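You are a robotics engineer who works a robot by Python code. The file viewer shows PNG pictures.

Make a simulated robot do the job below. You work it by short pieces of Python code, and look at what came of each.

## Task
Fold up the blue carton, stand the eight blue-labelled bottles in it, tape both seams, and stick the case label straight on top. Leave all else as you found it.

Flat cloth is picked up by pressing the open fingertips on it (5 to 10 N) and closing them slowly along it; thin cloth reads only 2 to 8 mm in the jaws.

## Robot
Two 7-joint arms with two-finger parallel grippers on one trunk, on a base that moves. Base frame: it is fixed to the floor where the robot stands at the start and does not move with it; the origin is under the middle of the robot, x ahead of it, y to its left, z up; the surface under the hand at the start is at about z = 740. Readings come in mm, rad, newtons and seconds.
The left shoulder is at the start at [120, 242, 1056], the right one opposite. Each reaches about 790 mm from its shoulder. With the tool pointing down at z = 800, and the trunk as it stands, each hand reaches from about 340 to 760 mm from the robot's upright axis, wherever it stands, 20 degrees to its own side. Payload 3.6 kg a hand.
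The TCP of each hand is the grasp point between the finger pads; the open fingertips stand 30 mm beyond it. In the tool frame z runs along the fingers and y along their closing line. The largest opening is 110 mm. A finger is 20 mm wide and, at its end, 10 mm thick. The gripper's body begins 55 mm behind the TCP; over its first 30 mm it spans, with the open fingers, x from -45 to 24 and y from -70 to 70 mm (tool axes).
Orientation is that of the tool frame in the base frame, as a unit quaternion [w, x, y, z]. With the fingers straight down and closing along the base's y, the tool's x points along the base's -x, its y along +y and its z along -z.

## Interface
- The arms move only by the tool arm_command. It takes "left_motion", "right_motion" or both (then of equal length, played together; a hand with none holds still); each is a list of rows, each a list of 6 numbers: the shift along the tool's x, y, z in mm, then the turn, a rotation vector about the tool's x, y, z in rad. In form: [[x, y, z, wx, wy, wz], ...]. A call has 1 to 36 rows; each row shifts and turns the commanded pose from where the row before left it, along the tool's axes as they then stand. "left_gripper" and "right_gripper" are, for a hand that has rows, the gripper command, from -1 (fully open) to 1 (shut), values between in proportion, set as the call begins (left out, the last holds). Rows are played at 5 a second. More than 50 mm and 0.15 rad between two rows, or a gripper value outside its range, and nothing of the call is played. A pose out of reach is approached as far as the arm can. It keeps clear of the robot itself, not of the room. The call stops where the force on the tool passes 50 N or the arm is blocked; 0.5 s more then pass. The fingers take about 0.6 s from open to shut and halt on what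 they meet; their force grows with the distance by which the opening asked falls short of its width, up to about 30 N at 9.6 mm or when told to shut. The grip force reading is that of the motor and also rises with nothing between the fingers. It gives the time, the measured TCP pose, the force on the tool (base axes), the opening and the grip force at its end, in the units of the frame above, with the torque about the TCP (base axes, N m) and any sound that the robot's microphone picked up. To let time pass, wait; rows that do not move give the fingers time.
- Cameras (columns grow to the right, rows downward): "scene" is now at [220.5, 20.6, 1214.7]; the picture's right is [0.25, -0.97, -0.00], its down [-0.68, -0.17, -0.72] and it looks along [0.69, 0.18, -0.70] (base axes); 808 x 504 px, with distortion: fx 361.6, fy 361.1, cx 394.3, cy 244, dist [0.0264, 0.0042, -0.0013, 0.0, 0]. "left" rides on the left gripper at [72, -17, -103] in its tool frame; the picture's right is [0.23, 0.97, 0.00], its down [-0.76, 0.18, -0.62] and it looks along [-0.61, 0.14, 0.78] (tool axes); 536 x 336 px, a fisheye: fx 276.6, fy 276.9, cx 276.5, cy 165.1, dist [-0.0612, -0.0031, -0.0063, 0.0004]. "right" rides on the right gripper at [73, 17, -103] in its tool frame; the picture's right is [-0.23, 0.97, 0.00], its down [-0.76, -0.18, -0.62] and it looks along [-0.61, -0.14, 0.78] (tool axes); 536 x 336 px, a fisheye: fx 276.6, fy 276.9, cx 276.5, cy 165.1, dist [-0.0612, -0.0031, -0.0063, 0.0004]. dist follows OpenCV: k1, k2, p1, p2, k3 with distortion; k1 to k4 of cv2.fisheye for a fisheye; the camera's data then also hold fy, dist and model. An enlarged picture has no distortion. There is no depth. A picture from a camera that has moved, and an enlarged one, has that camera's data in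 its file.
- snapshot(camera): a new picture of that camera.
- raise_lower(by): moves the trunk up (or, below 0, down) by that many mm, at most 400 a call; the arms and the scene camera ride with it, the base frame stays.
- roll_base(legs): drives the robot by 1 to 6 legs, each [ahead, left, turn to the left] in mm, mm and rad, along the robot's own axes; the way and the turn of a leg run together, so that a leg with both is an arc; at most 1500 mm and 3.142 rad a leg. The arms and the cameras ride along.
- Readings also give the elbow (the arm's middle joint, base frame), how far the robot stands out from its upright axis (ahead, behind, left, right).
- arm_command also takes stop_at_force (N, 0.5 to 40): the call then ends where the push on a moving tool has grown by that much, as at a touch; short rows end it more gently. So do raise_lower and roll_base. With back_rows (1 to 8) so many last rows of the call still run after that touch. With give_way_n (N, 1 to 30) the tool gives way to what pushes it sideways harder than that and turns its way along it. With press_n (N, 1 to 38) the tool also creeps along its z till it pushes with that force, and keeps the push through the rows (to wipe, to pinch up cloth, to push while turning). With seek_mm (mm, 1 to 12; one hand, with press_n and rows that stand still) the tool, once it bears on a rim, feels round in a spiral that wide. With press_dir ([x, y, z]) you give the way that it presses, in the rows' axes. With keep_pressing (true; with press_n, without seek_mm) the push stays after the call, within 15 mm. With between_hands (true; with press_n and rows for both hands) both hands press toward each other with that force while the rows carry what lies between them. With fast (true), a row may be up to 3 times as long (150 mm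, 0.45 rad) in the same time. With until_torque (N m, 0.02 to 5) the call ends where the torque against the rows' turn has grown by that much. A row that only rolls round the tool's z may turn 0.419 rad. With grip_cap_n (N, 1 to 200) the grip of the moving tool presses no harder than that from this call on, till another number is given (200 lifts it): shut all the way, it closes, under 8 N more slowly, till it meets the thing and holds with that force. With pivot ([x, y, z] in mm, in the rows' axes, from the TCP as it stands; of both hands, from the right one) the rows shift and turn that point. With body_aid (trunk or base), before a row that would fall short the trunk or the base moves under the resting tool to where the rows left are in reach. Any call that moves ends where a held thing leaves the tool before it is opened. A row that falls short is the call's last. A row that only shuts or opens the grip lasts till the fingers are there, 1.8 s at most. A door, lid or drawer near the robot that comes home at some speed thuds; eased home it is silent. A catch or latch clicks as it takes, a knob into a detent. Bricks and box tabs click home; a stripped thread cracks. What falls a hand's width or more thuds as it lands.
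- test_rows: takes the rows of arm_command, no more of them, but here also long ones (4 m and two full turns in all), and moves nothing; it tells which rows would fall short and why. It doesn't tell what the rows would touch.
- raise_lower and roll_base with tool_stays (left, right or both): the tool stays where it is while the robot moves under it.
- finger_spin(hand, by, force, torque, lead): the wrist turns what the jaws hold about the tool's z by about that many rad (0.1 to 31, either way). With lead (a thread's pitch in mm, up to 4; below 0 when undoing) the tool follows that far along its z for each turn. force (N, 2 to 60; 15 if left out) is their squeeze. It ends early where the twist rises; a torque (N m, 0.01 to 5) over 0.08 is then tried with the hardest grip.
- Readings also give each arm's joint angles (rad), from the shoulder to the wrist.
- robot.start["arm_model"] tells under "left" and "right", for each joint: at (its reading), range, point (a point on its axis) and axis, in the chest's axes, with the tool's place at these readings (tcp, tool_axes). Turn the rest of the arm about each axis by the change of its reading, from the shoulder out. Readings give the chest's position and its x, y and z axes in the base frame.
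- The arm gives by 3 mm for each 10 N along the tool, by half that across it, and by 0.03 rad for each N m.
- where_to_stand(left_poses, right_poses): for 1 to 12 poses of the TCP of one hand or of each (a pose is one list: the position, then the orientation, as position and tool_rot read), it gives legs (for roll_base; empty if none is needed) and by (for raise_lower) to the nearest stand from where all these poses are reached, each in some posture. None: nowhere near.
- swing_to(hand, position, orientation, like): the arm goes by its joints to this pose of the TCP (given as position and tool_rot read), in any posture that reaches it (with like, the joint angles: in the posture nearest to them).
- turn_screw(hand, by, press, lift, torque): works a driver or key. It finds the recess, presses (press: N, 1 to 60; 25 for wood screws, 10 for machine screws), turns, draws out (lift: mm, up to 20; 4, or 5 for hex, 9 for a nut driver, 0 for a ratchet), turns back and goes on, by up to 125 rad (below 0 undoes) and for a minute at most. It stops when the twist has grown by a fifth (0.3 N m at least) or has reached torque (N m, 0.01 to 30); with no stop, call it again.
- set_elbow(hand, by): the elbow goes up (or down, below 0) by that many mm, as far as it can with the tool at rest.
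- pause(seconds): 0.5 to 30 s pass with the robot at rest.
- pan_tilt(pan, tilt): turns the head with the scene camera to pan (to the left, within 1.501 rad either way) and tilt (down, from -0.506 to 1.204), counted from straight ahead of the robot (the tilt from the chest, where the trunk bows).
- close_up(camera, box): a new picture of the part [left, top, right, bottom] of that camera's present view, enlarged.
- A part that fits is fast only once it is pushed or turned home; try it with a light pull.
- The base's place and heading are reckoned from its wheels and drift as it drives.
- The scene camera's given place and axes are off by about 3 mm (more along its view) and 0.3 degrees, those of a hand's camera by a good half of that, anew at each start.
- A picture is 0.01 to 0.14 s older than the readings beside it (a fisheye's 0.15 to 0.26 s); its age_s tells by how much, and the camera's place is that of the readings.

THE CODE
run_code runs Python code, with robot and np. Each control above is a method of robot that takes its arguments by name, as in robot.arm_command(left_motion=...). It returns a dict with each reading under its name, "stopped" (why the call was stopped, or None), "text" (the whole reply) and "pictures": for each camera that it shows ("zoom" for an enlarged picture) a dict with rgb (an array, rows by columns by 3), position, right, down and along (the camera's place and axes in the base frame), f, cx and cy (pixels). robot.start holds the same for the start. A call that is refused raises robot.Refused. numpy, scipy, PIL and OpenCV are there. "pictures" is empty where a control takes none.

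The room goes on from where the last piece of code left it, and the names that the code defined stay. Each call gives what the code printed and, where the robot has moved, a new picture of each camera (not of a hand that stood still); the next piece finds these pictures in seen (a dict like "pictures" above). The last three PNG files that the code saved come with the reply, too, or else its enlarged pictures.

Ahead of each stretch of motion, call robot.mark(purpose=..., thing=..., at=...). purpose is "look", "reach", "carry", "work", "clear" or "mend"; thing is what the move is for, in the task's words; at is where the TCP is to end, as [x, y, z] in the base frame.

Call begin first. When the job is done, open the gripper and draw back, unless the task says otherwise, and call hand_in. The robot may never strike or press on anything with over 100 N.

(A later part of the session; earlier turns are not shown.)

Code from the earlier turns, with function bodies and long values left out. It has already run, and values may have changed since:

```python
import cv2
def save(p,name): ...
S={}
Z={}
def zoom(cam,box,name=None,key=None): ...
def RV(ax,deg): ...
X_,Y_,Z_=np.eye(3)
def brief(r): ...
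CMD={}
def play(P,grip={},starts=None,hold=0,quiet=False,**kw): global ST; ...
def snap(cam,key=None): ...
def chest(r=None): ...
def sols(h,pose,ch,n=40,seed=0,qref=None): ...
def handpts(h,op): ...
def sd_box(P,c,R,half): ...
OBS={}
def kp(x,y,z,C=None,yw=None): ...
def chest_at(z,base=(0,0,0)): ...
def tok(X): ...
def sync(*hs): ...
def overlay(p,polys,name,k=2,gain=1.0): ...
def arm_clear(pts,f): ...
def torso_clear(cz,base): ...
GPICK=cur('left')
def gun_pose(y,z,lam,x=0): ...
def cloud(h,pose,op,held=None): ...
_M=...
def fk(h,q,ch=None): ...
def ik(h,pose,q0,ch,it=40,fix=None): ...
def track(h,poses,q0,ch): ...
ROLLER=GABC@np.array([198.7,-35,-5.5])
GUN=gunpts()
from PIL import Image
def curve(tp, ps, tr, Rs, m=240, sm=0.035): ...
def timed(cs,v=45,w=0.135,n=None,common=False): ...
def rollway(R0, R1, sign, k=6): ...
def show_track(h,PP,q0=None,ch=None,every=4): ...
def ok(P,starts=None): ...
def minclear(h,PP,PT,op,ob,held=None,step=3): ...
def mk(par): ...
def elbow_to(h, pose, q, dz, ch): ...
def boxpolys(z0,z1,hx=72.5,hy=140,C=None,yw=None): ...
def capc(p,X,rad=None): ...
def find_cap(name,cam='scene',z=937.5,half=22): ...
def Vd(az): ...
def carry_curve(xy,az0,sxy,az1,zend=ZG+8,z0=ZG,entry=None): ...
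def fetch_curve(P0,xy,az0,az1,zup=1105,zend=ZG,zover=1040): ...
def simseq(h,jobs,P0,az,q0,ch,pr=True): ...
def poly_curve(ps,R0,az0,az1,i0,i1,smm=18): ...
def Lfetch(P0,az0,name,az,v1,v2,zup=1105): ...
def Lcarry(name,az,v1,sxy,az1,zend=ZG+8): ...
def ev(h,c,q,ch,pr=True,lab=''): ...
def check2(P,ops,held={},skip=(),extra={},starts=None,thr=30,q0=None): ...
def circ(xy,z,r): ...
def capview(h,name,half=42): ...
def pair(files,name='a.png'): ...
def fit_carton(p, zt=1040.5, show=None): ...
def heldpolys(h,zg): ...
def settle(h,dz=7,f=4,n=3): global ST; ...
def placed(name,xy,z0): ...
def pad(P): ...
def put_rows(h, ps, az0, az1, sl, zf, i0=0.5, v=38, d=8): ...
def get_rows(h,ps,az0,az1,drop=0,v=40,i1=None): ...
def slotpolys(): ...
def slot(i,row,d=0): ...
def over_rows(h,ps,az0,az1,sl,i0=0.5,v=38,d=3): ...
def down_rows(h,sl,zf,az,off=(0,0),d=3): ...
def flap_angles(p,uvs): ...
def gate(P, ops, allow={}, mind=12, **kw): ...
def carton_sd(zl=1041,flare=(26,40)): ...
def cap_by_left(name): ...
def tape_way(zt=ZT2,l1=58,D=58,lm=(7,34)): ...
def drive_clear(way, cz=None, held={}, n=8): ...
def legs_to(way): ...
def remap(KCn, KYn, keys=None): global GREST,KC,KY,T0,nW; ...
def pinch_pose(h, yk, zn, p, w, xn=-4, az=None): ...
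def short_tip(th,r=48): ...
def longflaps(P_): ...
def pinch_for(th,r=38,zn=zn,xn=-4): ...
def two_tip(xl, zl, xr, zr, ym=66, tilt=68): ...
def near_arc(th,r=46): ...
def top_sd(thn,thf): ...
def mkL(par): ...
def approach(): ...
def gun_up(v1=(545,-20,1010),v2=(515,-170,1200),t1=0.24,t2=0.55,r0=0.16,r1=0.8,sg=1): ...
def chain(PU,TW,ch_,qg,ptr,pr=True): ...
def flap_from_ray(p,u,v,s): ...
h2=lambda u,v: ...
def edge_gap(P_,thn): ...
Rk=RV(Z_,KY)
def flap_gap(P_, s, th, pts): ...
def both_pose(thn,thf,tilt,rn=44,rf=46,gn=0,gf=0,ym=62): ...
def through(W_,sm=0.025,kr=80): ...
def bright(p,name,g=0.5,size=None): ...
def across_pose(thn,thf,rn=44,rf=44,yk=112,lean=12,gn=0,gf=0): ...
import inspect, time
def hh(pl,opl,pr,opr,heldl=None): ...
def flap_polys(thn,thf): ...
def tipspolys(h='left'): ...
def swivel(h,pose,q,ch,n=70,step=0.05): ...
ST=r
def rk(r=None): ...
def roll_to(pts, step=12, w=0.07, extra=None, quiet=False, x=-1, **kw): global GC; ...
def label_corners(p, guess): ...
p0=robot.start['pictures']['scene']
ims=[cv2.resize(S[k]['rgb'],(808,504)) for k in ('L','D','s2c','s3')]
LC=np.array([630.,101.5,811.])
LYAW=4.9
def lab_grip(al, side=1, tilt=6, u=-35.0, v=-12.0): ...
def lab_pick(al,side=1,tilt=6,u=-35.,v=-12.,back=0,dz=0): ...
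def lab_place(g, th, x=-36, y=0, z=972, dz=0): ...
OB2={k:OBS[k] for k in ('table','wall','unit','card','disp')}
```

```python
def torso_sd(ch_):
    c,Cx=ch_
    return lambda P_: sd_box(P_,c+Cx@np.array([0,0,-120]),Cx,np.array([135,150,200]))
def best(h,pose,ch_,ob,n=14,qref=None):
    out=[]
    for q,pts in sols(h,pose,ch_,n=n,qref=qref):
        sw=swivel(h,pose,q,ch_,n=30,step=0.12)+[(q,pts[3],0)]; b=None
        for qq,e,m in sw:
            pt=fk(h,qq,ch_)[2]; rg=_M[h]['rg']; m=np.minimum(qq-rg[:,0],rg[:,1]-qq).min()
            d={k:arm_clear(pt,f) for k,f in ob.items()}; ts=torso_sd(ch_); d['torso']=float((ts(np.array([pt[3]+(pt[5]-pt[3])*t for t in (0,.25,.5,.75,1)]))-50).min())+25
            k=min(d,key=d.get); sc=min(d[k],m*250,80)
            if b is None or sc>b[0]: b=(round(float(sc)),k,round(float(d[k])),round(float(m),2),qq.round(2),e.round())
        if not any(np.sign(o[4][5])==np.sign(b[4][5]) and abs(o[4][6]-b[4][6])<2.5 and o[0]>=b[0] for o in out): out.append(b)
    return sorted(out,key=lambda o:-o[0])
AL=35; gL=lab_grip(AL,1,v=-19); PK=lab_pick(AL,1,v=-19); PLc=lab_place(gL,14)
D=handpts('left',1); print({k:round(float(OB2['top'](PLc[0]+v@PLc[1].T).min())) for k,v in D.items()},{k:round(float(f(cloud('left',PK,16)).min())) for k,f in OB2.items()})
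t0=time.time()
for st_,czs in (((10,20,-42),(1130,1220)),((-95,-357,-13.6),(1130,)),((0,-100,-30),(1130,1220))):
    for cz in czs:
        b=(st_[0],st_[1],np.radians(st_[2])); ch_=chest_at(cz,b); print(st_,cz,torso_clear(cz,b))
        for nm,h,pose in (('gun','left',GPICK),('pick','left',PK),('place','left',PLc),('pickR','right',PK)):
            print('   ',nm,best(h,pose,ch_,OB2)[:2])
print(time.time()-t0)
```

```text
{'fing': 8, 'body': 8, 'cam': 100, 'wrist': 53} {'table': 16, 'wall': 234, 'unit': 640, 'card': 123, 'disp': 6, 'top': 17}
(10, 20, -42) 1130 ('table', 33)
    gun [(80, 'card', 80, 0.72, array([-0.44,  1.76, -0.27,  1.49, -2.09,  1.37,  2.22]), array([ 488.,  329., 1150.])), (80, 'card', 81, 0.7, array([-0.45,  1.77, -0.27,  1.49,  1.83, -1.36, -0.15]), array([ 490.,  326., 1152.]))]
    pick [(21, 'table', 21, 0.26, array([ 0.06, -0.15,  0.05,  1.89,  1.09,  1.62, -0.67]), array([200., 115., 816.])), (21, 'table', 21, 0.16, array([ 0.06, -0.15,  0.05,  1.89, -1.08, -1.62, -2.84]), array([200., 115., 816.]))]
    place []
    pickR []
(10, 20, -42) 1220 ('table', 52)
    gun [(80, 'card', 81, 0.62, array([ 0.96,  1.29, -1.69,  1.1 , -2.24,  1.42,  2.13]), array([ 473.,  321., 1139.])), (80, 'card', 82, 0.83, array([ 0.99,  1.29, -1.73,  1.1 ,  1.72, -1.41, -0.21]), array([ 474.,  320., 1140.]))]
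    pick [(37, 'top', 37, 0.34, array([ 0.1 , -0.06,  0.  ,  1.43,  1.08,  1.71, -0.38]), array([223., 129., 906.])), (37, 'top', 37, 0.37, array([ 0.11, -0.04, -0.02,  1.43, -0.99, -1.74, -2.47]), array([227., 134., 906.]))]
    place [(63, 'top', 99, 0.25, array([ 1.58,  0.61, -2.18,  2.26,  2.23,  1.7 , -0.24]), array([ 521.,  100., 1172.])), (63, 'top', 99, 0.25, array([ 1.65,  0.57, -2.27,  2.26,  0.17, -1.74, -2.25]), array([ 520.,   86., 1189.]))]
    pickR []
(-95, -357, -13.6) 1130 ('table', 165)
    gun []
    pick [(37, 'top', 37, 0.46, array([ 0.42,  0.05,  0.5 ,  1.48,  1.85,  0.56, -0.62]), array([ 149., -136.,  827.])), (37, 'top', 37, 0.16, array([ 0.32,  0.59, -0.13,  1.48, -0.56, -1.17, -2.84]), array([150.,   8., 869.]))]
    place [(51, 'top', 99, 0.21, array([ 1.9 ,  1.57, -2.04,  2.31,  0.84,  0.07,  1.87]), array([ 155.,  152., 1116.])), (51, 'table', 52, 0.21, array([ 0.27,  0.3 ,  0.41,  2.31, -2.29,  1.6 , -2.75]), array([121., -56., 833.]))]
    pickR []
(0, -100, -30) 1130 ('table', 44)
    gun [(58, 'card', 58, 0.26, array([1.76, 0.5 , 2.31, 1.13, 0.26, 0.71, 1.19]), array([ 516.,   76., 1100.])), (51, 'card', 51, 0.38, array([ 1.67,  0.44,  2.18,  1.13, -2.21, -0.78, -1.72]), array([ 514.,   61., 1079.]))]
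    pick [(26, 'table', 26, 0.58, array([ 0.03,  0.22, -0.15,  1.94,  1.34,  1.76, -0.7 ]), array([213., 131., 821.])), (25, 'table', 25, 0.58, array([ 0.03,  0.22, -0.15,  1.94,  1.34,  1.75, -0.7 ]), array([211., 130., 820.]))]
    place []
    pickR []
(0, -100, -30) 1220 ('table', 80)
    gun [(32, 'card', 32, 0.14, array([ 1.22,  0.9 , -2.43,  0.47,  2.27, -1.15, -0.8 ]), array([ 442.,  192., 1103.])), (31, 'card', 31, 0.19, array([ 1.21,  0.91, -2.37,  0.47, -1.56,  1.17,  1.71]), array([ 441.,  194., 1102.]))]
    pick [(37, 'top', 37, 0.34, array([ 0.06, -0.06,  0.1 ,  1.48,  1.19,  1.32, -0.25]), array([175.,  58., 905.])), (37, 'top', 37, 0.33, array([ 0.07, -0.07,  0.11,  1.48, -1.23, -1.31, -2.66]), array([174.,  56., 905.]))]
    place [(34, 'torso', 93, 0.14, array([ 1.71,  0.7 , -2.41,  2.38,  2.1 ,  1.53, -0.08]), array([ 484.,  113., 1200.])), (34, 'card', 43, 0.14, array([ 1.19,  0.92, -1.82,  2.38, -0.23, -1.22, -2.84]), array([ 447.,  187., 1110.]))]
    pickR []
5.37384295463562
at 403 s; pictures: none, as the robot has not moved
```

```python
def lab_path(al,side,v=-19,th=14):
    g=lab_grip(al,side,v=v); pk=lab_pick(al,side,v=v); pl_=lab_place(g,th); pre=lab_pick(al,side,v=v,back=70,dz=25)
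    up1=(pk[0]+[-10,0,60],pk[1]); hi=lab_place(g,th,dz=55)
    c=curve([0,0.12,0.45,0.7,0.9,1],[pk[0],up1[0],np.array([575,0,1020.]),np.array([540,-160,1050.]),hi[0],pl_[0]],[0,0.15,0.9,1],[pk[1],pk[1],pl_[1],pl_[1]],m=100,sm=0.03)
    return [pre,pk]+c[4::5]
def eval_stand(st_,cz,side,al=35):
    b=(st_[0],st_[1],np.radians(st_[2])); ch_=chest_at(cz,b); PP_=lab_path(al,side); out=[]
    ts=torso_sd(ch_)
    for q,pts in sols('left',PP_[0],ch_,n=10,qref=(0.5,0.5,-0.3,1.5)):
        for dz in (0,50):
            q0=elbow_to('left',PP_[0],q,dz,ch_) if dz else q
            Q,PT,E,mg,dq=track('left',PP_,q0,ch_)
            if E>2: continue
            d={k:min(arm_clear(pt,OB2[k]) for pt in PT[::2]) for k in ('table','card')}; d['torso']=min(float((ts(np.array([pt[3]+(pt[5]-pt[3])*t for t in (0,.5,1)]))-50).min()) for pt in PT[::2])
            out.append((round(float(min(min(d.values()),mg*200,np.abs(Q[:,5]).min()*150))),st_,cz,side,{k:round(float(x)) for k,x in d.items()},round(float(mg),2),round(float(dq),2),Q[1].round(2),Q[-1].round(2)))
    return out
t0=time.time(); RES=[]
for x in (-170,-110,-50):
    for y in (-360,-260,-160):
        for hd in (-25,-10):
            for cz in (1100,1170):
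                for side in (1,-1):
                    RES+=eval_stand((x,y,hd),cz,side)
print(time.time()-t0)
for r_ in sorted(RES,key=lambda o:-o[0])[:16]: print(r_)
```

```text
42.17355799674988
(69, (-170, -160, -10), 1170, 1, {'table': 69, 'card': 95, 'torso': 179}, 0.35, 0.57, array([ 1.25,  0.15, -2.03,  0.49,  0.55, -1.5 , -2.03]), array([ 1.81,  0.62, -2.1 ,  1.8 , -0.63, -0.48, -2.36]))
(64, (-170, -160, -25), 1170, 1, {'table': 69, 'card': 72, 'torso': 220}, 0.32, 0.43, array([ 1.25,  0.67, -1.94,  1.07,  0.65, -1.86, -1.78]), array([ 1.79,  1.07, -2.09,  2.06, -0.51, -0.54, -2.58]))
(57, (-110, -160, -10), 1170, 1, {'table': 69, 'card': 57, 'torso': 181}, 0.38, 0.42, array([ 1.24,  0.39, -1.9 ,  1.05,  0.58, -1.94, -1.84]), array([ 1.85,  0.65, -2.16,  2.03, -0.42, -0.69, -2.49]))
(56, (-170, -260, -10), 1170, -1, {'table': 69, 'card': 105, 'torso': 56}, 0.35, 0.52, array([ 0.79,  0.09,  0.05,  0.71, -1.4 , -0.89,  0.48]), array([ 0.82,  0.83, -0.79,  1.89,  1.38, -0.45, -1.83]))
(55, (-110, -260, -10), 1170, 1, {'table': 69, 'card': 79, 'torso': 194}, 0.34, 0.39, array([ 1.23,  0.62, -1.89,  1.15,  0.43, -1.79, -1.87]), array([ 1.71,  1.04, -2.  ,  2.13, -0.7 , -0.38, -2.58]))
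(50, (-170, -160, -10), 1100, 1, {'table': 69, 'card': 55, 'torso': 184}, 0.25, 0.42, array([ 1.5 ,  0.44, -1.94,  1.15,  0.68, -1.93, -1.93]), array([ 2.01,  0.71, -2.01,  1.99, -0.19, -0.46, -2.75]))
(46, (-170, -360, -25), 1170, 1, {'table': 69, 'card': 105, 'torso': 284}, 0.41, 0.45, array([ 0.49,  0.88, -0.59,  1.03,  2.14,  1.22,  0.14]), array([ 0.27,  1.73, -0.68,  2.04,  0.94,  0.48,  1.63]))
(42, (-110, -360, -25), 1170, 1, {'table': 69, 'card': 104, 'torso': 265}, 0.21, 0.37, array([ 0.24,  1.01, -0.56,  1.34,  2.12,  1.45,  0.1 ]), array([ 0.05,  1.96, -0.71,  2.25,  1.24,  0.8 ,  1.16]))
(42, (-110, -360, -25), 1170, 1, {'table': 69, 'card': 103, 'torso': 265}, 0.21, 0.37, array([ 0.64,  1.16, -1.23,  1.34,  2.3 ,  1.6 ,  0.28]), array([ 0.85,  1.8 , -1.32,  2.25,  1.09,  0.46,  1.39]))
(41, (-170, -160, -25), 1170, -1, {'table': 69, 'card': 105, 'torso': 41}, 0.35, 0.34, array([ 0.56,  0.1 ,  0.2 ,  1.07, -1.22, -1.05,  0.33]), array([ 0.5 ,  0.77, -0.43,  2.06,  0.91, -0.64, -1.41]))
(40, (-170, -160, -10), 1100, 1, {'table': 69, 'card': 68, 'torso': 177}, 0.2, 0.42, array([ 1.64,  0.37, -2.24,  1.15,  0.9 , -1.89, -1.79]), array([ 2.17,  0.64, -2.22,  1.99, -0.39, -0.53, -2.38]))
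(39, (-170, -360, -10), 1100, -1, {'table': 39, 'card': 105, 'torso': 73}, 0.4, 0.39, array([ 0.71,  0.13,  0.36,  1.2 , -1.06, -0.62, -0.24]), array([ 0.57,  0.92, -0.16,  2.05,  1.81, -0.85, -1.95]))
(39, (-170, -160, -10), 1170, -1, {'table': 69, 'card': 105, 'torso': 44}, 0.2, 0.57, array([ 0.91, -0.08,  0.04,  0.49, -1.49, -1.09,  0.64]), array([ 0.74,  0.39, -0.6 ,  1.8 ,  1.1 , -0.77, -1.71]))
(37, (-110, -160, -25), 1170, 1, {'table': 69, 'card': 39, 'torso': 162}, 0.19, 0.47, array([ 1.21,  0.78, -1.91,  1.37,  0.76, -2.18, -1.58]), array([ 1.82,  1.08, -2.17,  2.27, -0.37, -0.76, -2.65]))
(36, (-170, -360, -25), 1100, 1, {'table': 69, 'card': 102, 'torso': 293}, 0.28, 0.47, array([ 0.34,  1.09, -0.43,  1.42,  2.26,  1.39, -0.06]), array([ 0.66,  1.94, -0.89,  2.19,  0.92,  0.47,  1.79]))
(36, (-170, -260, -10), 1100, -1, {'table': 40, 'card': 105, 'torso': 36}, 0.23, 0.34, array([ 0.71, -0.05,  0.27,  1.24, -1.21, -0.77, -0.12]), array([ 0.68,  0.42, -0.17,  2.08,  1.43, -1.23, -1.67]))
at 403 s; pictures: none, as the robot has not moved
```

```python
chn=chest(); b0=np.array(ST['robot x, y, heading'],float); print(chn[0],chest_at(1133,b0)[0], fk('left',ST['left_joint angles'],chn)[2][1])
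def down_path(z0=1120):
    return [(GPICK[0]+[0,0,z-776.6],GPICK[1]) for z in np.linspace(z0,776.6,9)]
RES=[]
for x in (-50,-20,10):
    for y in (-60,-20,20,60):
        for hd in (-45,-35,-25,-15):
            b=(x,y,np.radians(hd)); ch_=chest_at(1133,b); tc=torso_clear(1133,b)[1]
            if tc<35: continue
            PP_=down_path()[::-1]
            q,e,r_,pts=ik('left',PP_[0],[0.9,1.29,-1.69,1.1,-2.24,1.42,2.13],ch_,it=80)
            if e>1: continue
            for qq,el,m in swivel('left',PP_[0],q,ch_,n=12,step=0.15)[::2]:
                Q,PT,E,mg,dq=track('left',PP_,qq,ch_)
                if E>2: continue
                c=min(arm_clear(pt,OB2['card']) for pt in PT[::2])
                RES.append((round(float(min(c,tc*1.3,mg*200))),(x,y,hd),round(float(c)),tc,round(float(mg),2),Q[0].round(2),PT[0][3].round(),Q[-1].round(2),PT[-1][3].round()))
seen_=set()
for r_ in sorted(RES,key=lambda o:-o[0]):
    if r_[1] in seen_: continue
    seen_.add(r_[1]); print(r_)
    if len(seen_)>12: break
```

```text
[ -24.8 -371.  1134. ] [ -21.86 -374.57 1133.  ] [  50.19 -140.57 1129.92]
(55, (-20, -20, -45), 55, 55, 0.32, array([ 0.59,  1.62, -1.2 ,  1.26, -2.18,  1.43,  1.98]), array([ 449.,  295., 1121.]), array([ 0.47,  2.25, -0.74,  1.36, -2.06,  1.99,  1.33]), array([ 380.,  283., 1309.]))
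(53, (-20, -60, -45), 53, 59, 0.29, array([ 0.52,  1.63, -1.22,  1.16, -2.06,  1.31,  1.91]), array([ 448.,  256., 1123.]), array([ 0.43,  2.28, -0.86,  1.27, -1.9 ,  1.83,  1.28]), array([ 380.,  237., 1315.]))
(53, (-20, 20, -45), 53, 51, 0.29, array([ 0.45,  1.59, -0.97,  1.33, -2.28,  1.55,  2.02]), array([ 453.,  330., 1114.]), array([ 0.4 ,  2.28, -0.66,  1.44, -2.01,  2.01,  1.41]), array([ 385.,  309., 1319.]))
(53, (10, -60, -45), 58, 41, 0.3, array([ 1.39,  1.72, -2.01,  1.32, -2.22,  1.38,  1.97]), array([ 452.,  282., 1126.]), array([ 0.92,  2.15, -0.85,  1.42, -2.55,  2.31,  1.08]), array([ 380.,  297., 1258.]))
(49, (10, -20, -45), 63, 38, 0.25, array([ 1.33,  1.7 , -1.91,  1.42, -2.29,  1.47,  2.04]), array([ 459.,  316., 1126.]), array([ 0.89,  2.13, -0.77,  1.51, -2.61,  2.43,  1.11]), array([ 387.,  333., 1259.]))
(47, (10, 20, -45), 65, 36, 0.37, array([ 0.94,  1.66, -1.51,  1.49, -2.29,  1.52,  2.12]), array([ 471.,  344., 1129.]), array([ 0.7 ,  2.2 , -0.68,  1.58, -2.38,  2.31,  1.31]), array([ 393.,  352., 1288.]))
(46, (10, 60, -45), 59, 35, 0.35, array([ 0.89,  1.61, -1.4 ,  1.54, -2.36,  1.64,  2.15]), array([ 479.,  375., 1120.]), array([ 0.65,  2.15, -0.56,  1.63, -2.47,  2.46,  1.31]), array([ 407.,  387., 1282.]))
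(44, (-20, 60, -45), 44, 47, 0.32, array([ 0.73,  1.54, -1.17,  1.39, -2.39,  1.69,  2.03]), array([ 458.,  364., 1103.]), array([ 0.52,  2.09, -0.44,  1.49, -2.51,  2.46,  1.25]), array([ 401.,  373., 1274.]))
(28, (-50, -20, -45), 28, 78, 0.21, array([ 0.86,  1.52, -1.37,  1.07, -2.23,  1.5 ,  1.84]), array([ 429.,  281., 1097.]), array([ 0.57,  1.99, -0.48,  1.19, -2.65,  2.4 ,  1.01]), array([ 382.,  301., 1246.]))
(28, (10, -60, -35), 28, 38, 0.15, array([ 0.77,  1.5 , -1.17,  1.3 , -2.46,  1.62,  1.87]), array([ 433.,  316., 1093.]), array([ 0.51,  1.98, -0.32,  1.41, -2.71,  2.49,  1.02]), array([ 386.,  326., 1247.]))
(26, (-50, 20, -45), 26, 73, 0.22, array([ 0.73,  1.49, -1.16,  1.16, -2.35,  1.62,  1.87]), array([ 431.,  317., 1091.]), array([ 0.47,  2.01, -0.39,  1.27, -2.63,  2.45,  1.08]), array([ 387.,  331., 1254.]))
(24, (-50, -60, -45), 24, 83, 0.39, array([ 0.8 ,  1.52, -1.38,  0.95, -2.11,  1.39,  1.76]), array([ 428.,  243., 1095.]), array([ 0.55,  2.03, -0.58,  1.08, -2.47,  2.21,  1.03]), array([ 378.,  260., 1254.]))
(23, (-20, 20, -25), 25, 46, 0.11, array([ 1.62,  1.02, -2.03,  1.12, -2.35,  1.72,  1.92]), array([ 439.,  351., 1085.]), array([ 2.63,  1.  , -2.45,  1.24, -2.7 ,  2.6 ,  1.09]), array([ 400.,  369., 1254.]))
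at 403 s; pictures: none, as the robot has not moved
```

```python
GS=(-5,-10,-43); CZG=1225
def rel(pose,bfrom,bto,dz=0):
    R_=RV(Z_,np.degrees(bto[2]-bfrom[2])); return (R_@(pose[0]-np.r_[bfrom[:2],0])+np.r_[bto[:2],0]+[0,0,dz],R_@pose[1])
bg=np.array([GS[0],GS[1],np.radians(GS[2])]); chg=chest_at(CZG,bg); print('torso',torso_clear(CZG,bg))
TOPG=(np.array([625,340,1150.]),GPICK[1])
TRV=rel(TOPG,bg,b0,dz=1134-CZG); print(TRV[0],TRV[1][:,2])
c0=CMD['left']; w1=gun_pose(180,918,38,x=-1)
for sg in (1,-1):
    Rs=rollway(w1[1],TRV[1],sg)
    cl=curve([0,0.05,0.25,0.6,1],[c0[0],w1[0],np.array([500,30,1165.]),np.array([420,110,1140.]),TRV[0]],[0]+list(np.linspace(0.06,1,len(Rs))),[c0[1]]+Rs,sm=0.02)
    PA=timed({'left':cl},w=0.14)['left']; print(sg,len(PA))
    Q,PT=show_track('left',PA,every=4)
    print(minclear('left',PA[1:],PT[1:],22,OB2,held=GUN))
```

```text
torso ('table', 71)
[ 281.94  257.25 1059.  ] [-0.38  0.43 -0.82]
1 18
left rows 18 E899 margin 0.00 maxstep 1.23
   0 [ 2.14  1.75 -1.72  2.06 -1.83  0.8  -2.49] [ 102.  168. 1116.]
   4 [ 0.71  1.76 -0.1   1.74 -1.77  1.38 -3.  ] [ 100.  147. 1245.]
   8 [ 0.75  2.03 -0.21  1.68 -1.77  1.46 -3.  ] [  57.  119. 1305.]
   12 [ 0.94  2.24 -0.37  1.63 -1.77  1.51 -3.  ] [  -6.   97. 1326.]
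   16 [ 1.11  2.35 -0.51  1.51 -1.77  1.71 -3.  ] [ -50.   92. 1315.]
   17 [ 1.14  2.35 -0.52  1.44 -1.77  1.76 -3.  ] [ -55.   94. 1309.]
(24.3, 'card', 6)
-1 40
left rows 40 E276 margin 0.00 maxstep 0.63
   0 [ 2.14  1.75 -1.72  2.05 -1.83  0.8  -2.49] [ 101.  168. 1116.]
   4 [ 2.19  1.7  -1.58  1.92 -1.86  1.2  -2.21] [ 114.  166. 1125.]
   8 [ 2.24  1.59 -1.47  1.77 -1.99  1.6  -1.86] [ 142.  159. 1142.]
   12 [ 2.26  1.56 -1.45  1.73 -2.16  1.91 -1.48] [ 148.  157. 1147.]
   16 [ 2.28  1.55 -1.44  1.71 -2.37  2.2  -1.13] [ 150.  156. 1149.]
   20 [ 2.29  1.54 -1.45  1.67 -2.64  2.53 -0.87] [ 154.  154. 1152.]
   24 [ 2.97  1.54 -2.19  1.65 -2.86  2.8  -0.63] [ 150.  155. 1154.]
   28 [ 2.97  1.5  -2.45  1.55 -2.86  2.86 -0.24] [ 158.  152. 1160.]
   32 [ 2.97  1.44 -2.57  1.42 -2.86  2.86  0.17] [ 164.  148. 1172.]
   36 [ 2.97  1.42 -2.57  1.34 -2.86  2.86  0.59] [ 166.  147. 1178.]
   39 [ 2.97  1.41 -2.57  1.26 -2.86  2.86  0.81] [ 167.  145. 1182.]
(-2.8, 'card', 30)
at 403 s; pictures: none, as the robot has not moved
```

```python
def gdir(psi): return RV(Z_,psi-np.degrees(np.arctan2(GPICK[1][1,2],GPICK[1][0,2])))@GPICK[1]
PSI1=np.degrees(np.arctan2(GPICK[1][1,2],GPICK[1][0,2])); print(PSI1)
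def legA(p,psi):
    TRV=(np.array(p,float),gdir(psi)); Rs=rollway(w1[1],TRV[1],-1)
    cl=curve([0,0.12,0.5,1],[c0[0],w1[0],np.array([490,15,1090.]),TRV[0]],[0]+list(np.linspace(0.13,1,len(Rs))),[c0[1]]+Rs,sm=0.02)
    return timed({'left':cl},w=0.14)['left']
def legC(s,GP=None,zend=25):
    GP=GP or GPICK; p0_=np.degrees(np.arctan2(s[1][1,2],s[1][0,2])); ps1=np.degrees(np.arctan2(GP[1][1,2],GP[1][0,2]))
    cl=curve([0,0.3,0.62,0.86,1],[s[0],np.array([590,110,1045.]),np.array([610,260,960.]),GP[0]+[0,-8,85],GP[0]+[0,0,zend]],list(np.linspace(0,0.88,5))+[1],[s[1]]+[gdir(p0_+(ps1-p0_)*t) for t in (0.25,0.5,0.75)]+[GP[1]]*2,sm=0.03)
    return timed({'left':cl},w=0.14)['left']
for p,psi in (((450,0,1000),15),((430,0,1000),30)):
  for GS in ((-5,-10,-43),(0,-40,-48)):
    bg=np.array([GS[0],GS[1],np.radians(GS[2])]); chg=chest_at(CZG,bg); print('==',p,psi,GS,torso_clear(CZG,bg))
    PA=legA(p,psi); Q,PT=show_track('left',PA,every=0); print(Q[-1],PT[-1][3].round(),minclear('left',PA[2:],PT[2:],22,OB2,held=GUN))
    s=rel(PA[-1],b0,bg,dz=CZG-1134); PC=legC(s); print(s[0])
    Q2,PT2=show_track('left',PC,Q[-1],chg,every=5)
    print({k:minclear('left',PC,PT2,22,{k:OB2[k]},held=GUN) for k in ('card','wall','disp','top')})
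```

```text
101.8719580034699
== (450, 0, 1000) 15 (-5, -10, -43) ('table', 71)
left rows 24 E0 margin 0.28 maxstep 0.16
[ 2.11  1.65 -1.8   2.23 -2.57  1.67  0.61] [ 130.  163. 1125.] (-14.0, 'top', 2)
[ 645.33   33.39 1091.  ]
left rows 17 E0 margin 0.00 maxstep 0.74
   0 [ 2.05  1.56 -1.87  2.15 -2.59  1.65  0.69] [ 438.  333. 1226.]
   5 [ 0.9   1.65 -0.92  2.3  -2.86  2.02  1.25] [ 425.  347. 1236.]
   10 [ 1.72  1.74 -1.96  1.96 -2.85  1.97  1.61] [ 398.  371. 1211.]
   15 [ 1.63  1.31 -2.57  1.12 -1.91  1.25  2.11] [ 475.  280. 1193.]
   16 [ 1.52  1.25 -2.57  1.04 -1.78  1.15  2.12] [ 481.  265. 1180.]
{'card': (67.1, 'card', 6), 'wall': (12.7, 'wall', 2), 'disp': (86.6, 'disp', 13), 'top': (206.4, 'top', 0)}
== (450, 0, 1000) 15 (0, -40, -48) ('table', 71)
left rows 24 E0 margin 0.28 maxstep 0.16
[ 2.11  1.65 -1.8   2.23 -2.57  1.67  0.61] [ 130.  163. 1125.] (-14.0, 'top', 2)
[ 651.63  -53.46 1091.  ]
left rows 18 E132 margin 0.00 maxstep 0.22
   0 [ 2.06  1.59 -1.87  2.16 -2.59  1.65  0.67] [ 467.  269. 1223.]
   5 [ 1.62  1.91 -1.61  2.39 -2.85  1.91  1.11] [ 393.  338. 1227.]
   10 [ 1.6   1.98 -1.85  2.07 -2.85  1.86  1.53] [ 373.  351. 1224.]
   15 [ 2.47  1.97 -2.57  1.3  -2.86  1.85  1.63] [ 398.  318. 1130.]
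   17 [ 2.67  2.07 -2.57  1.16 -2.86  1.75  1.62] [ 392.  307. 1097.]
{'card': (30.6, 'card', 17), 'wall': (20.2, 'wall', 3), 'disp': (86.5, 'disp', 14), 'top': (147.5, 'top', 0)}
== (430, 0, 1000) 30 (-5, -10, -43) ('table', 71)
left rows 26 E0 margin 0.13 maxstep 0.16
[ 2.08  1.6  -1.78  2.3  -2.73  1.92  0.81] [ 142.  159. 1129.] (-14.4, 'top', 2)
[ 627.89   43.19 1091.  ]
left rows 16 E40 margin 0.00 maxstep 1.83
   0 [ 2.01  1.52 -1.84  2.2  -2.74  1.9   0.89] [ 447.  323. 1230.]
   5 [ 2.56  1.55 -2.57  2.21 -2.86  2.22  1.3 ] [ 439.  332. 1223.]
   10 [ 2.06  1.73 -2.3   1.82 -2.85  2.    1.66] [ 403.  366. 1195.]
   15 [ 1.52  1.25 -2.57  1.04 -1.78  1.15  2.12] [ 481.  265. 1180.]
{'card': (78.1, 'card', 7), 'wall': (11.2, 'wall', 0), 'disp': (86.7, 'disp', 12), 'top': (200.6, 'top', 3)}
== (430, 0, 1000) 30 (0, -40, -48) ('table', 71)
left rows 26 E0 margin 0.13 maxstep 0.16
[ 2.08  1.6  -1.78  2.3  -2.73  1.92  0.81] [ 142.  159. 1129.] (-14.4, 'top', 2)
[ 635.12  -42.17 1091.  ]
left rows 16 E132 margin 0.00 maxstep 0.27
   0 [ 2.02  1.55 -1.84  2.22 -2.74  1.9   0.87] [ 474.  259. 1227.]
   5 [ 1.44  1.88 -1.51  2.34 -2.86  2.01  1.32] [ 404.  330. 1241.]
   10 [ 1.82  1.95 -2.07  1.86 -2.86  1.92  1.59] [ 381.  345. 1197.]
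   15 [ 2.67  2.07 -2.57  1.16 -2.86  1.75  1.62] [ 392.  307. 1097.]
{'card': (30.6, 'card', 15), 'wall': (18.7, 'wall', 1), 'disp': (86.7, 'disp', 12), 'top': (148.8, 'top', 0)}
at 403 s; pictures: none, as the robot has not moved
```

```python
GS=(-5,-10,-43); bg=np.array([GS[0],GS[1],np.radians(GS[2])]); chg=chest_at(CZG,bg)
w1=gun_pose(182,918,38,x=-1)
PA=legA((420,-10,1000),5); Q,PT=show_track('left',PA,every=6)
print([round(float(OB2['top'](cloud('left',p,22,GUN)).min())) for p in PA])
print([round(float(OB2['card'](cloud('left',p,22,GUN)).min())) for p in PA])
s=rel(PA[-1],b0,bg,dz=CZG-1134); PC=legC(s); print(s[0],len(PC))
for dz in (40,80,120):
    q0=elbow_to('left',s,ik('left',s,Q[-1],chg)[0],dz,chg); print('dz',dz)
    Q2,PT2=show_track('left',PC,q0,chg,every=4)
    print({k:minclear('left',PC,PT2,22,{k:OB2[k]},held=GUN) for k in ('card','wall')})
```

```text
left rows 23 E0 margin 0.18 maxstep 0.16
   0 [ 2.14  1.75 -1.72  2.05 -1.83  0.8  -2.5 ] [ 101.  168. 1116.]
   6 [ 2.16  1.76 -1.66  2.02 -1.92  1.06 -1.84] [  96.  169. 1115.]
   12 [ 2.16  1.77 -1.66  2.1  -2.13  1.3  -0.97] [  95.  169. 1115.]
   18 [ 2.15  1.78 -1.74  2.26 -2.37  1.49 -0.04] [  93.  169. 1112.]
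   22 [ 2.14  1.76 -1.8   2.34 -2.48  1.6   0.45] [  97.  169. 1112.]
[-2, 16, 11, -3, -13, -12, -11, -1, 8, 19, 25, 29, 31, 32, 35, 41, 49, 59, 72, 87, 103, 107, 104]
[112, 98, 98, 96, 92, 92, 93, 97, 98, 87, 74, 64, 62, 61, 66, 77, 89, 96, 94, 95, 85, 75, 70]
[ 614.28   39.38 1091.  ] 19
dz 40
left rows 19 E0 margin 0.09 maxstep 0.20
   0 [ 0.89  1.72 -0.76  2.25 -2.41  1.41  0.68] [ 414.  356. 1256.]
   4 [ 0.81  1.72 -0.8   2.34 -2.7   1.73  1.12] [ 416.  354. 1255.]
   8 [ 0.74  1.76 -0.95  2.23 -2.76  1.81  1.51] [ 409.  359. 1263.]
   12 [ 0.8   1.73 -1.2   1.91 -2.65  1.73  1.81] [ 411.  359. 1248.]
   16 [ 0.77  1.48 -1.33  1.25 -2.38  1.59  1.96] [ 442.  325. 1183.]
   18 [ 0.71  1.34 -1.35  1.04 -2.3   1.46  1.98] [ 450.  303. 1145.]
{'card': (59.7, 'card', 6), 'wall': (23.1, 'wall', 7)}
dz 80
left rows 19 E0 margin 0.18 maxstep 0.20
   0 [ 0.49  1.83 -0.45  2.25 -2.32  1.24  0.81] [ 410.  350. 1297.]
   4 [ 0.4   1.83 -0.47  2.34 -2.6   1.57  1.27] [ 416.  345. 1294.]
   8 [ 0.38  1.84 -0.67  2.23 -2.66  1.68  1.64] [ 415.  347. 1293.]
   12 [ 0.41  1.77 -0.89  1.91 -2.56  1.63  1.9 ] [ 419.  349. 1267.]
   16 [ 0.41  1.46 -0.92  1.25 -2.45  1.64  1.92] [ 437.  329. 1174.]
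   18 [ 0.42  1.31 -0.92  1.04 -2.47  1.56  1.91] [ 439.  310. 1129.]
{'card': (59.7, 'card', 6), 'wall': (23.1, 'wall', 7)}
dz 120
left rows 19 E0 margin 0.18 maxstep 0.20
   0 [ 0.32  1.96 -0.37  2.25 -2.25  1.08  0.93] [ 406.  337. 1335.]
   4 [ 0.23  1.95 -0.37  2.34 -2.52  1.42  1.4 ] [ 415.  331. 1331.]
   8 [ 0.21  1.92 -0.56  2.23 -2.59  1.57  1.74] [ 418.  334. 1316.]
   12 [ 0.23  1.81 -0.75  1.91 -2.5   1.56  1.95] [ 424.  342. 1280.]
   16 [ 0.25  1.45 -0.71  1.25 -2.5   1.68  1.9 ] [ 434.  331. 1169.]
   18 [ 0.3   1.28 -0.72  1.04 -2.57  1.62  1.86] [ 433.  313. 1120.]
{'card': (51.7, 'card', 18), 'wall': (23.1, 'wall', 7)}
at 403 s; pictures: none, as the robot has not moved
```

```python
def legA(p,psi,v1=(505,25,1185),v2=(490,10,1140),t1=0.3,t2=0.6):
    TRV=(np.array(p,float),gdir(psi)); Rs=rollway(w1[1],TRV[1],-1)
    cl=curve([0,0.1,t1,t2,1],[c0[0],w1[0],np.array(v1,float),np.array(v2,float),TRV[0]],[0]+list(np.linspace(0.13,1,len(Rs))),[c0[1]]+Rs,sm=0.02)
    return timed({'left':cl},w=0.14)['left']
for v1,v2,t1 in (((505,25,1185),(490,10,1140),0.3),((505,40,1190),(490,20,1130),0.24)):
    PA=legA((410,-15,1005),5,v1,v2,t1); Q,PT=show_track('left',PA,every=0)
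    print([round(float(OB2['top'](cloud('left',p,22,GUN)).min())) for p in PA])
    print([round(float(OB2['card'](cloud('left',p,22,GUN)).min())) for p in PA])
g=gate({'left':PA},{'left':22,'right':110},allow={'top':-3},skip=('carton','gun'),extra={'top':top_sd(90,90)},held={'left':GUN},starts={'left':c0},thr=60); print(g)
for p in PA[:4]: print(tok(p[0]+p[1]@ROLLER).round())
```

```text
left rows 23 E0 margin 0.14 maxstep 0.17
[-1, 24, 24, 29, 48, 66, 71, 74, 80, 86, 91, 95, 97, 93, 88, 84, 81, 79, 81, 88, 98, 110, 108]
[112, 104, 118, 134, 151, 162, 158, 155, 154, 154, 141, 129, 118, 108, 102, 100, 104, 111, 112, 97, 84, 76, 70]
left rows 24 E0 margin 0.14 maxstep 0.17
[-2, 25, 40, 55, 71, 69, 68, 69, 72, 76, 80, 84, 87, 87, 84, 81, 79, 78, 78, 82, 89, 100, 110, 108]
[113, 102, 119, 141, 156, 157, 152, 147, 144, 143, 138, 125, 113, 103, 96, 92, 92, 99, 107, 106, 93, 83, 75, 70]
left 24 rows E0 mg0.14 dq0.17 [ 2.11  1.78 -1.75  2.38 -2.48  1.63  0.46]
arm-arm 145 0 [(('left', 'held', 'top'), (-2.0, 0))]
TEST: every row is in reach
True
[ -1. 162. 914.]
[ -2. 188. 931.]
[ -7. 193. 973.]
[ -10.  193. 1010.]
at 403 s; pictures: scene
```

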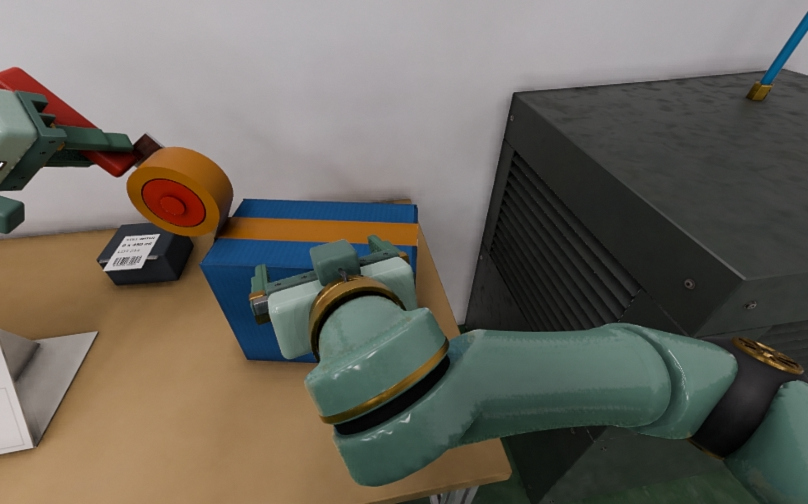

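```python
robot.mark(purpose='clear',thing='tape gun',at=[float(v) for v in PA[1][0]])
r=play({'left':PA[:2]},starts={'left':c0})
F=np.array(r['left_force']); print(F,r.get('heard'))
zt=zoom('left',[400,0,536,130],'a.png','cut2')
if np.linalg.norm(F-[0,0,-4.2])<2.5 and not r.get('heard') and ok({'left':PA[2:]},{'left':PA[1]}):
    robot.mark(purpose='carry',thing='tape gun',at=[float(v) for v in GPICK[0]])
    r=play({'left':PA[2:]},starts={'left':PA[1]}); print(r['left_joint angles'])
```

```text
left [503.1, -4.8, 1108.1] z [0.791, -0.416, -0.449] x [-0.61, -0.47, -0.64] F [0.4, 0.0, -4.1] T [0.31, 0.02, 0.0] op 22.1 gf 29.9 elb [91.5, 169.0, 1111.6]
right [353.6, -325.7, 1033.4] z [0.869, 0.329, -0.371] x [-0.35, -0.13, -0.93] F [-0.7, -0.3, 0.1] T [-0.02, -0.03, 0.02] op 109.5 gf 0.0 elb [224.4, -653.8, 1001.7]
stopped: None ["left joints allow a turn about the tool's z of: [0.349, -5.585]", 'stops so far: 1, the hardest at 52 N']
[ 0.4  0.  -4.1] None
TEST: every row is in reach
left [406.6, -14.0, 1003.7] z [0.569, 0.046, -0.821] x [0.82, 0.07, 0.57] F [-0.7, 0.0, -3.6] T [-0.1, 0.33, -0.02] op 22.1 gf 30.3 elb [84.3, 167.4, 1106.7]
right [353.5, -325.6, 1033.4] z [0.869, 0.329, -0.371] x [-0.35, -0.13, -0.93] F [0.9, 0.5, 0.3] T [0.0, -0.02, -0.03] op 109.5 gf 0.1 elb [220.3, -653.8, 1002.1]
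stopped: None ["left joints allow a turn about the tool's z of: [3.491, -2.793]", 'stops so far: 1, the hardest at 52 N']
[2.124, 1.801, -1.742, 2.388, -2.475, 1.639, 0.443]
at 409 s; pictures: scene, left, a.png
```

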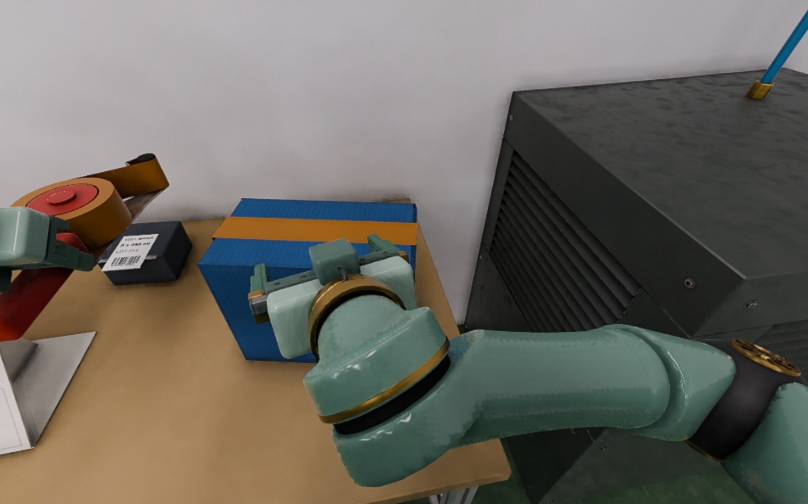

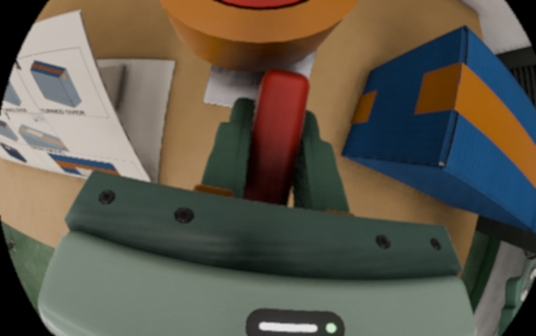

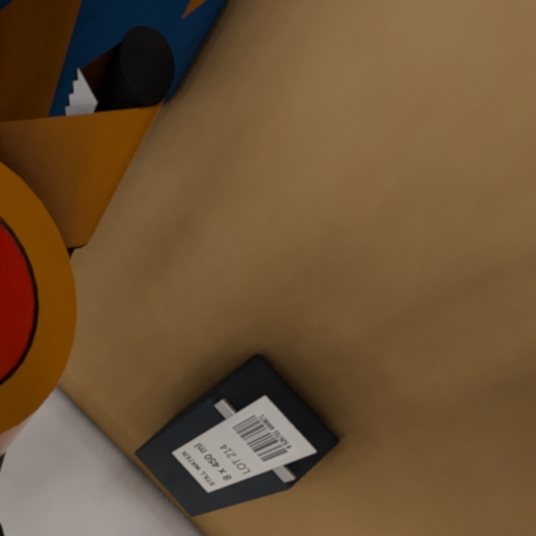

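```python
z=zoom('left',[335,20,536,240],'a.png','seam2L')
robot.mark(purpose='carry',thing='tape gun',at=[float(v) for v in GPICK[0]])
ST=robot.raise_lower(by=92); brief(ST); sync(); print(ST['chest position'],ST['left_joint angles'])
OBS['carton']=top_sd(90,90); OBS.pop('gun',None)
for way in ([GS],[(-62,-183,-28.3),GS]):
    print(way,legs_to(way)); drive_clear(way,held={'left':GUN})
```

```text
left [406.8, -12.4, 1095.0] z [0.57, 0.051, -0.82] x [0.82, 0.08, 0.57] F [1.0, -0.5, -4.2] T [-0.12, 0.34, -0.02] op 22.1 gf 29.4 elb [85.4, 169.2, 1243.4]
right [354.4, -325.7, 1126.0] z [0.87, 0.327, -0.369] x [-0.34, -0.13, -0.93] F [0.6, 0.3, 0.0] T [0.04, -0.03, 0.0] op 109.5 gf 0.0 elb [96.8, -551.8, 977.0]
stopped: None ['stops so far: 1, the hardest at 52 N']
[-53.6, -365.7, 1223.6] [1.178, 1.717, -0.997, 2.293, -2.396, 1.447, 0.606]
[(-5, -10, -43)] [[-85.77683015667412, 352.06787838884276, -0.5124915783575618]]
[(('torso', 'table'), 71), (('left', 'wall'), 81), (('left', 'card'), 87), (('right', 'carton'), 132), (('left', 'carton'), 147), (('right', 'table'), 220)]
[(-62, -183, -28.3), (-5, -10, -43)] [[-30.997202317689798, 174.75532997972397, -0.2559281783143953], [-54.66201841118582, 174.2775339508701, -0.25656340004316647]]
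[(('torso', 'table'), 71), (('left', 'wall'), 81), (('left', 'card'), 87), (('right', 'carton'), 132), (('left', 'carton'), 147), (('right', 'table'), 220)]
at 411 s; pictures: scene, right, left, a.png
```

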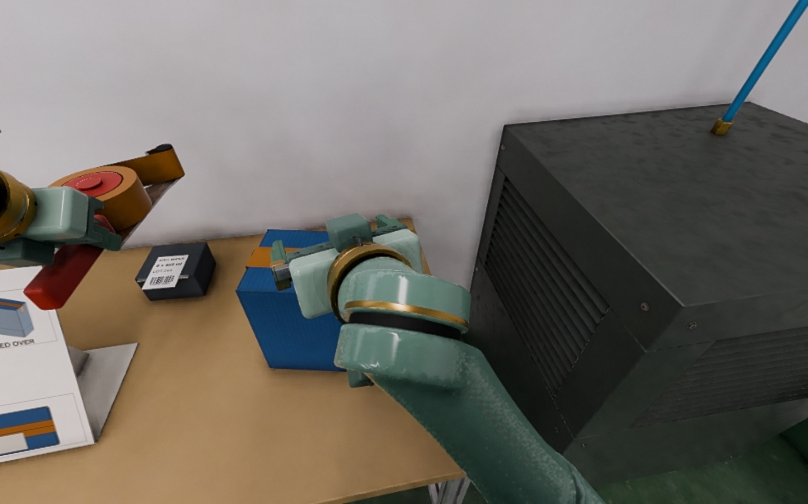

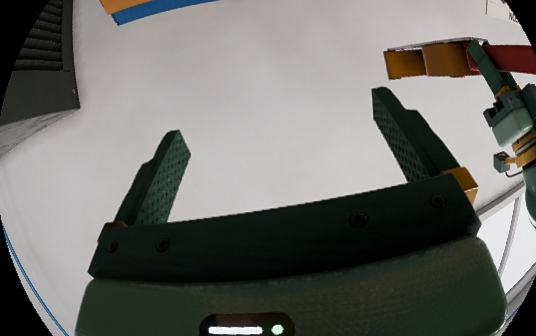

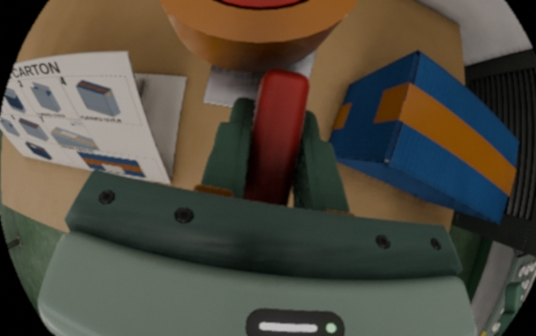

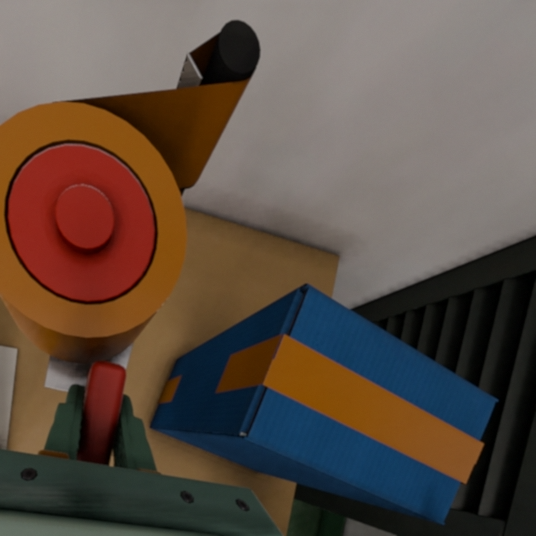

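```python
ST=robot.roll_base(legs=legs_to([GS])); brief(ST); sync(); print(ST['robot x, y, heading'],ST['chest position'],ST['left_joint angles'])
ps=snap('scene'); pl=snap('left')
tc=[(254,-537),(905,-436),(720,745),(70,645),(254,-537)]
land=[np.array([[x,y,740] for x,y in tc]),np.array([LC+RV(Z_,LYAW)@np.array([a*50,b*32.5,0]) for a,b in ((1,1),(1,-1),(-1,-1),(-1,1),(1,1))]),np.array([[237,525,742],[305,113,742],[450,136,1007.]])]
overlay(ps,boxpolys(740,970,hy=138.5)+land,'a.png'); overlay(pl,boxpolys(740,970,hy=138.5)+land,'b.png')
```

```text
left [594.2, 46.5, 1095.4] z [0.526, -0.233, -0.818] x [0.75, -0.32, 0.58] F [0.4, -1.1, -4.2] T [0.03, 0.34, 0.01] op 22.1 gf 30.0 elb [398.2, 366.3, 1245.5]
right [394.6, -197.7, 1126.6] z [0.919, -0.14, -0.369] x [-0.37, 0.05, -0.93] F [0.7, 0.0, -0.3] T [0.03, 0.02, -0.04] op 109.5 gf 0.0 elb [64.6, -297.9, 985.8]
stopped: None ['stops so far: 1, the hardest at 52 N']
[-12.1, -9.3, -0.743] [18.7, -36.5, 1223.2] [1.18, 1.717, -0.993, 2.293, -2.395, 1.452, 0.602]
at 415 s; pictures: scene, right, left, a.png, b.png
```

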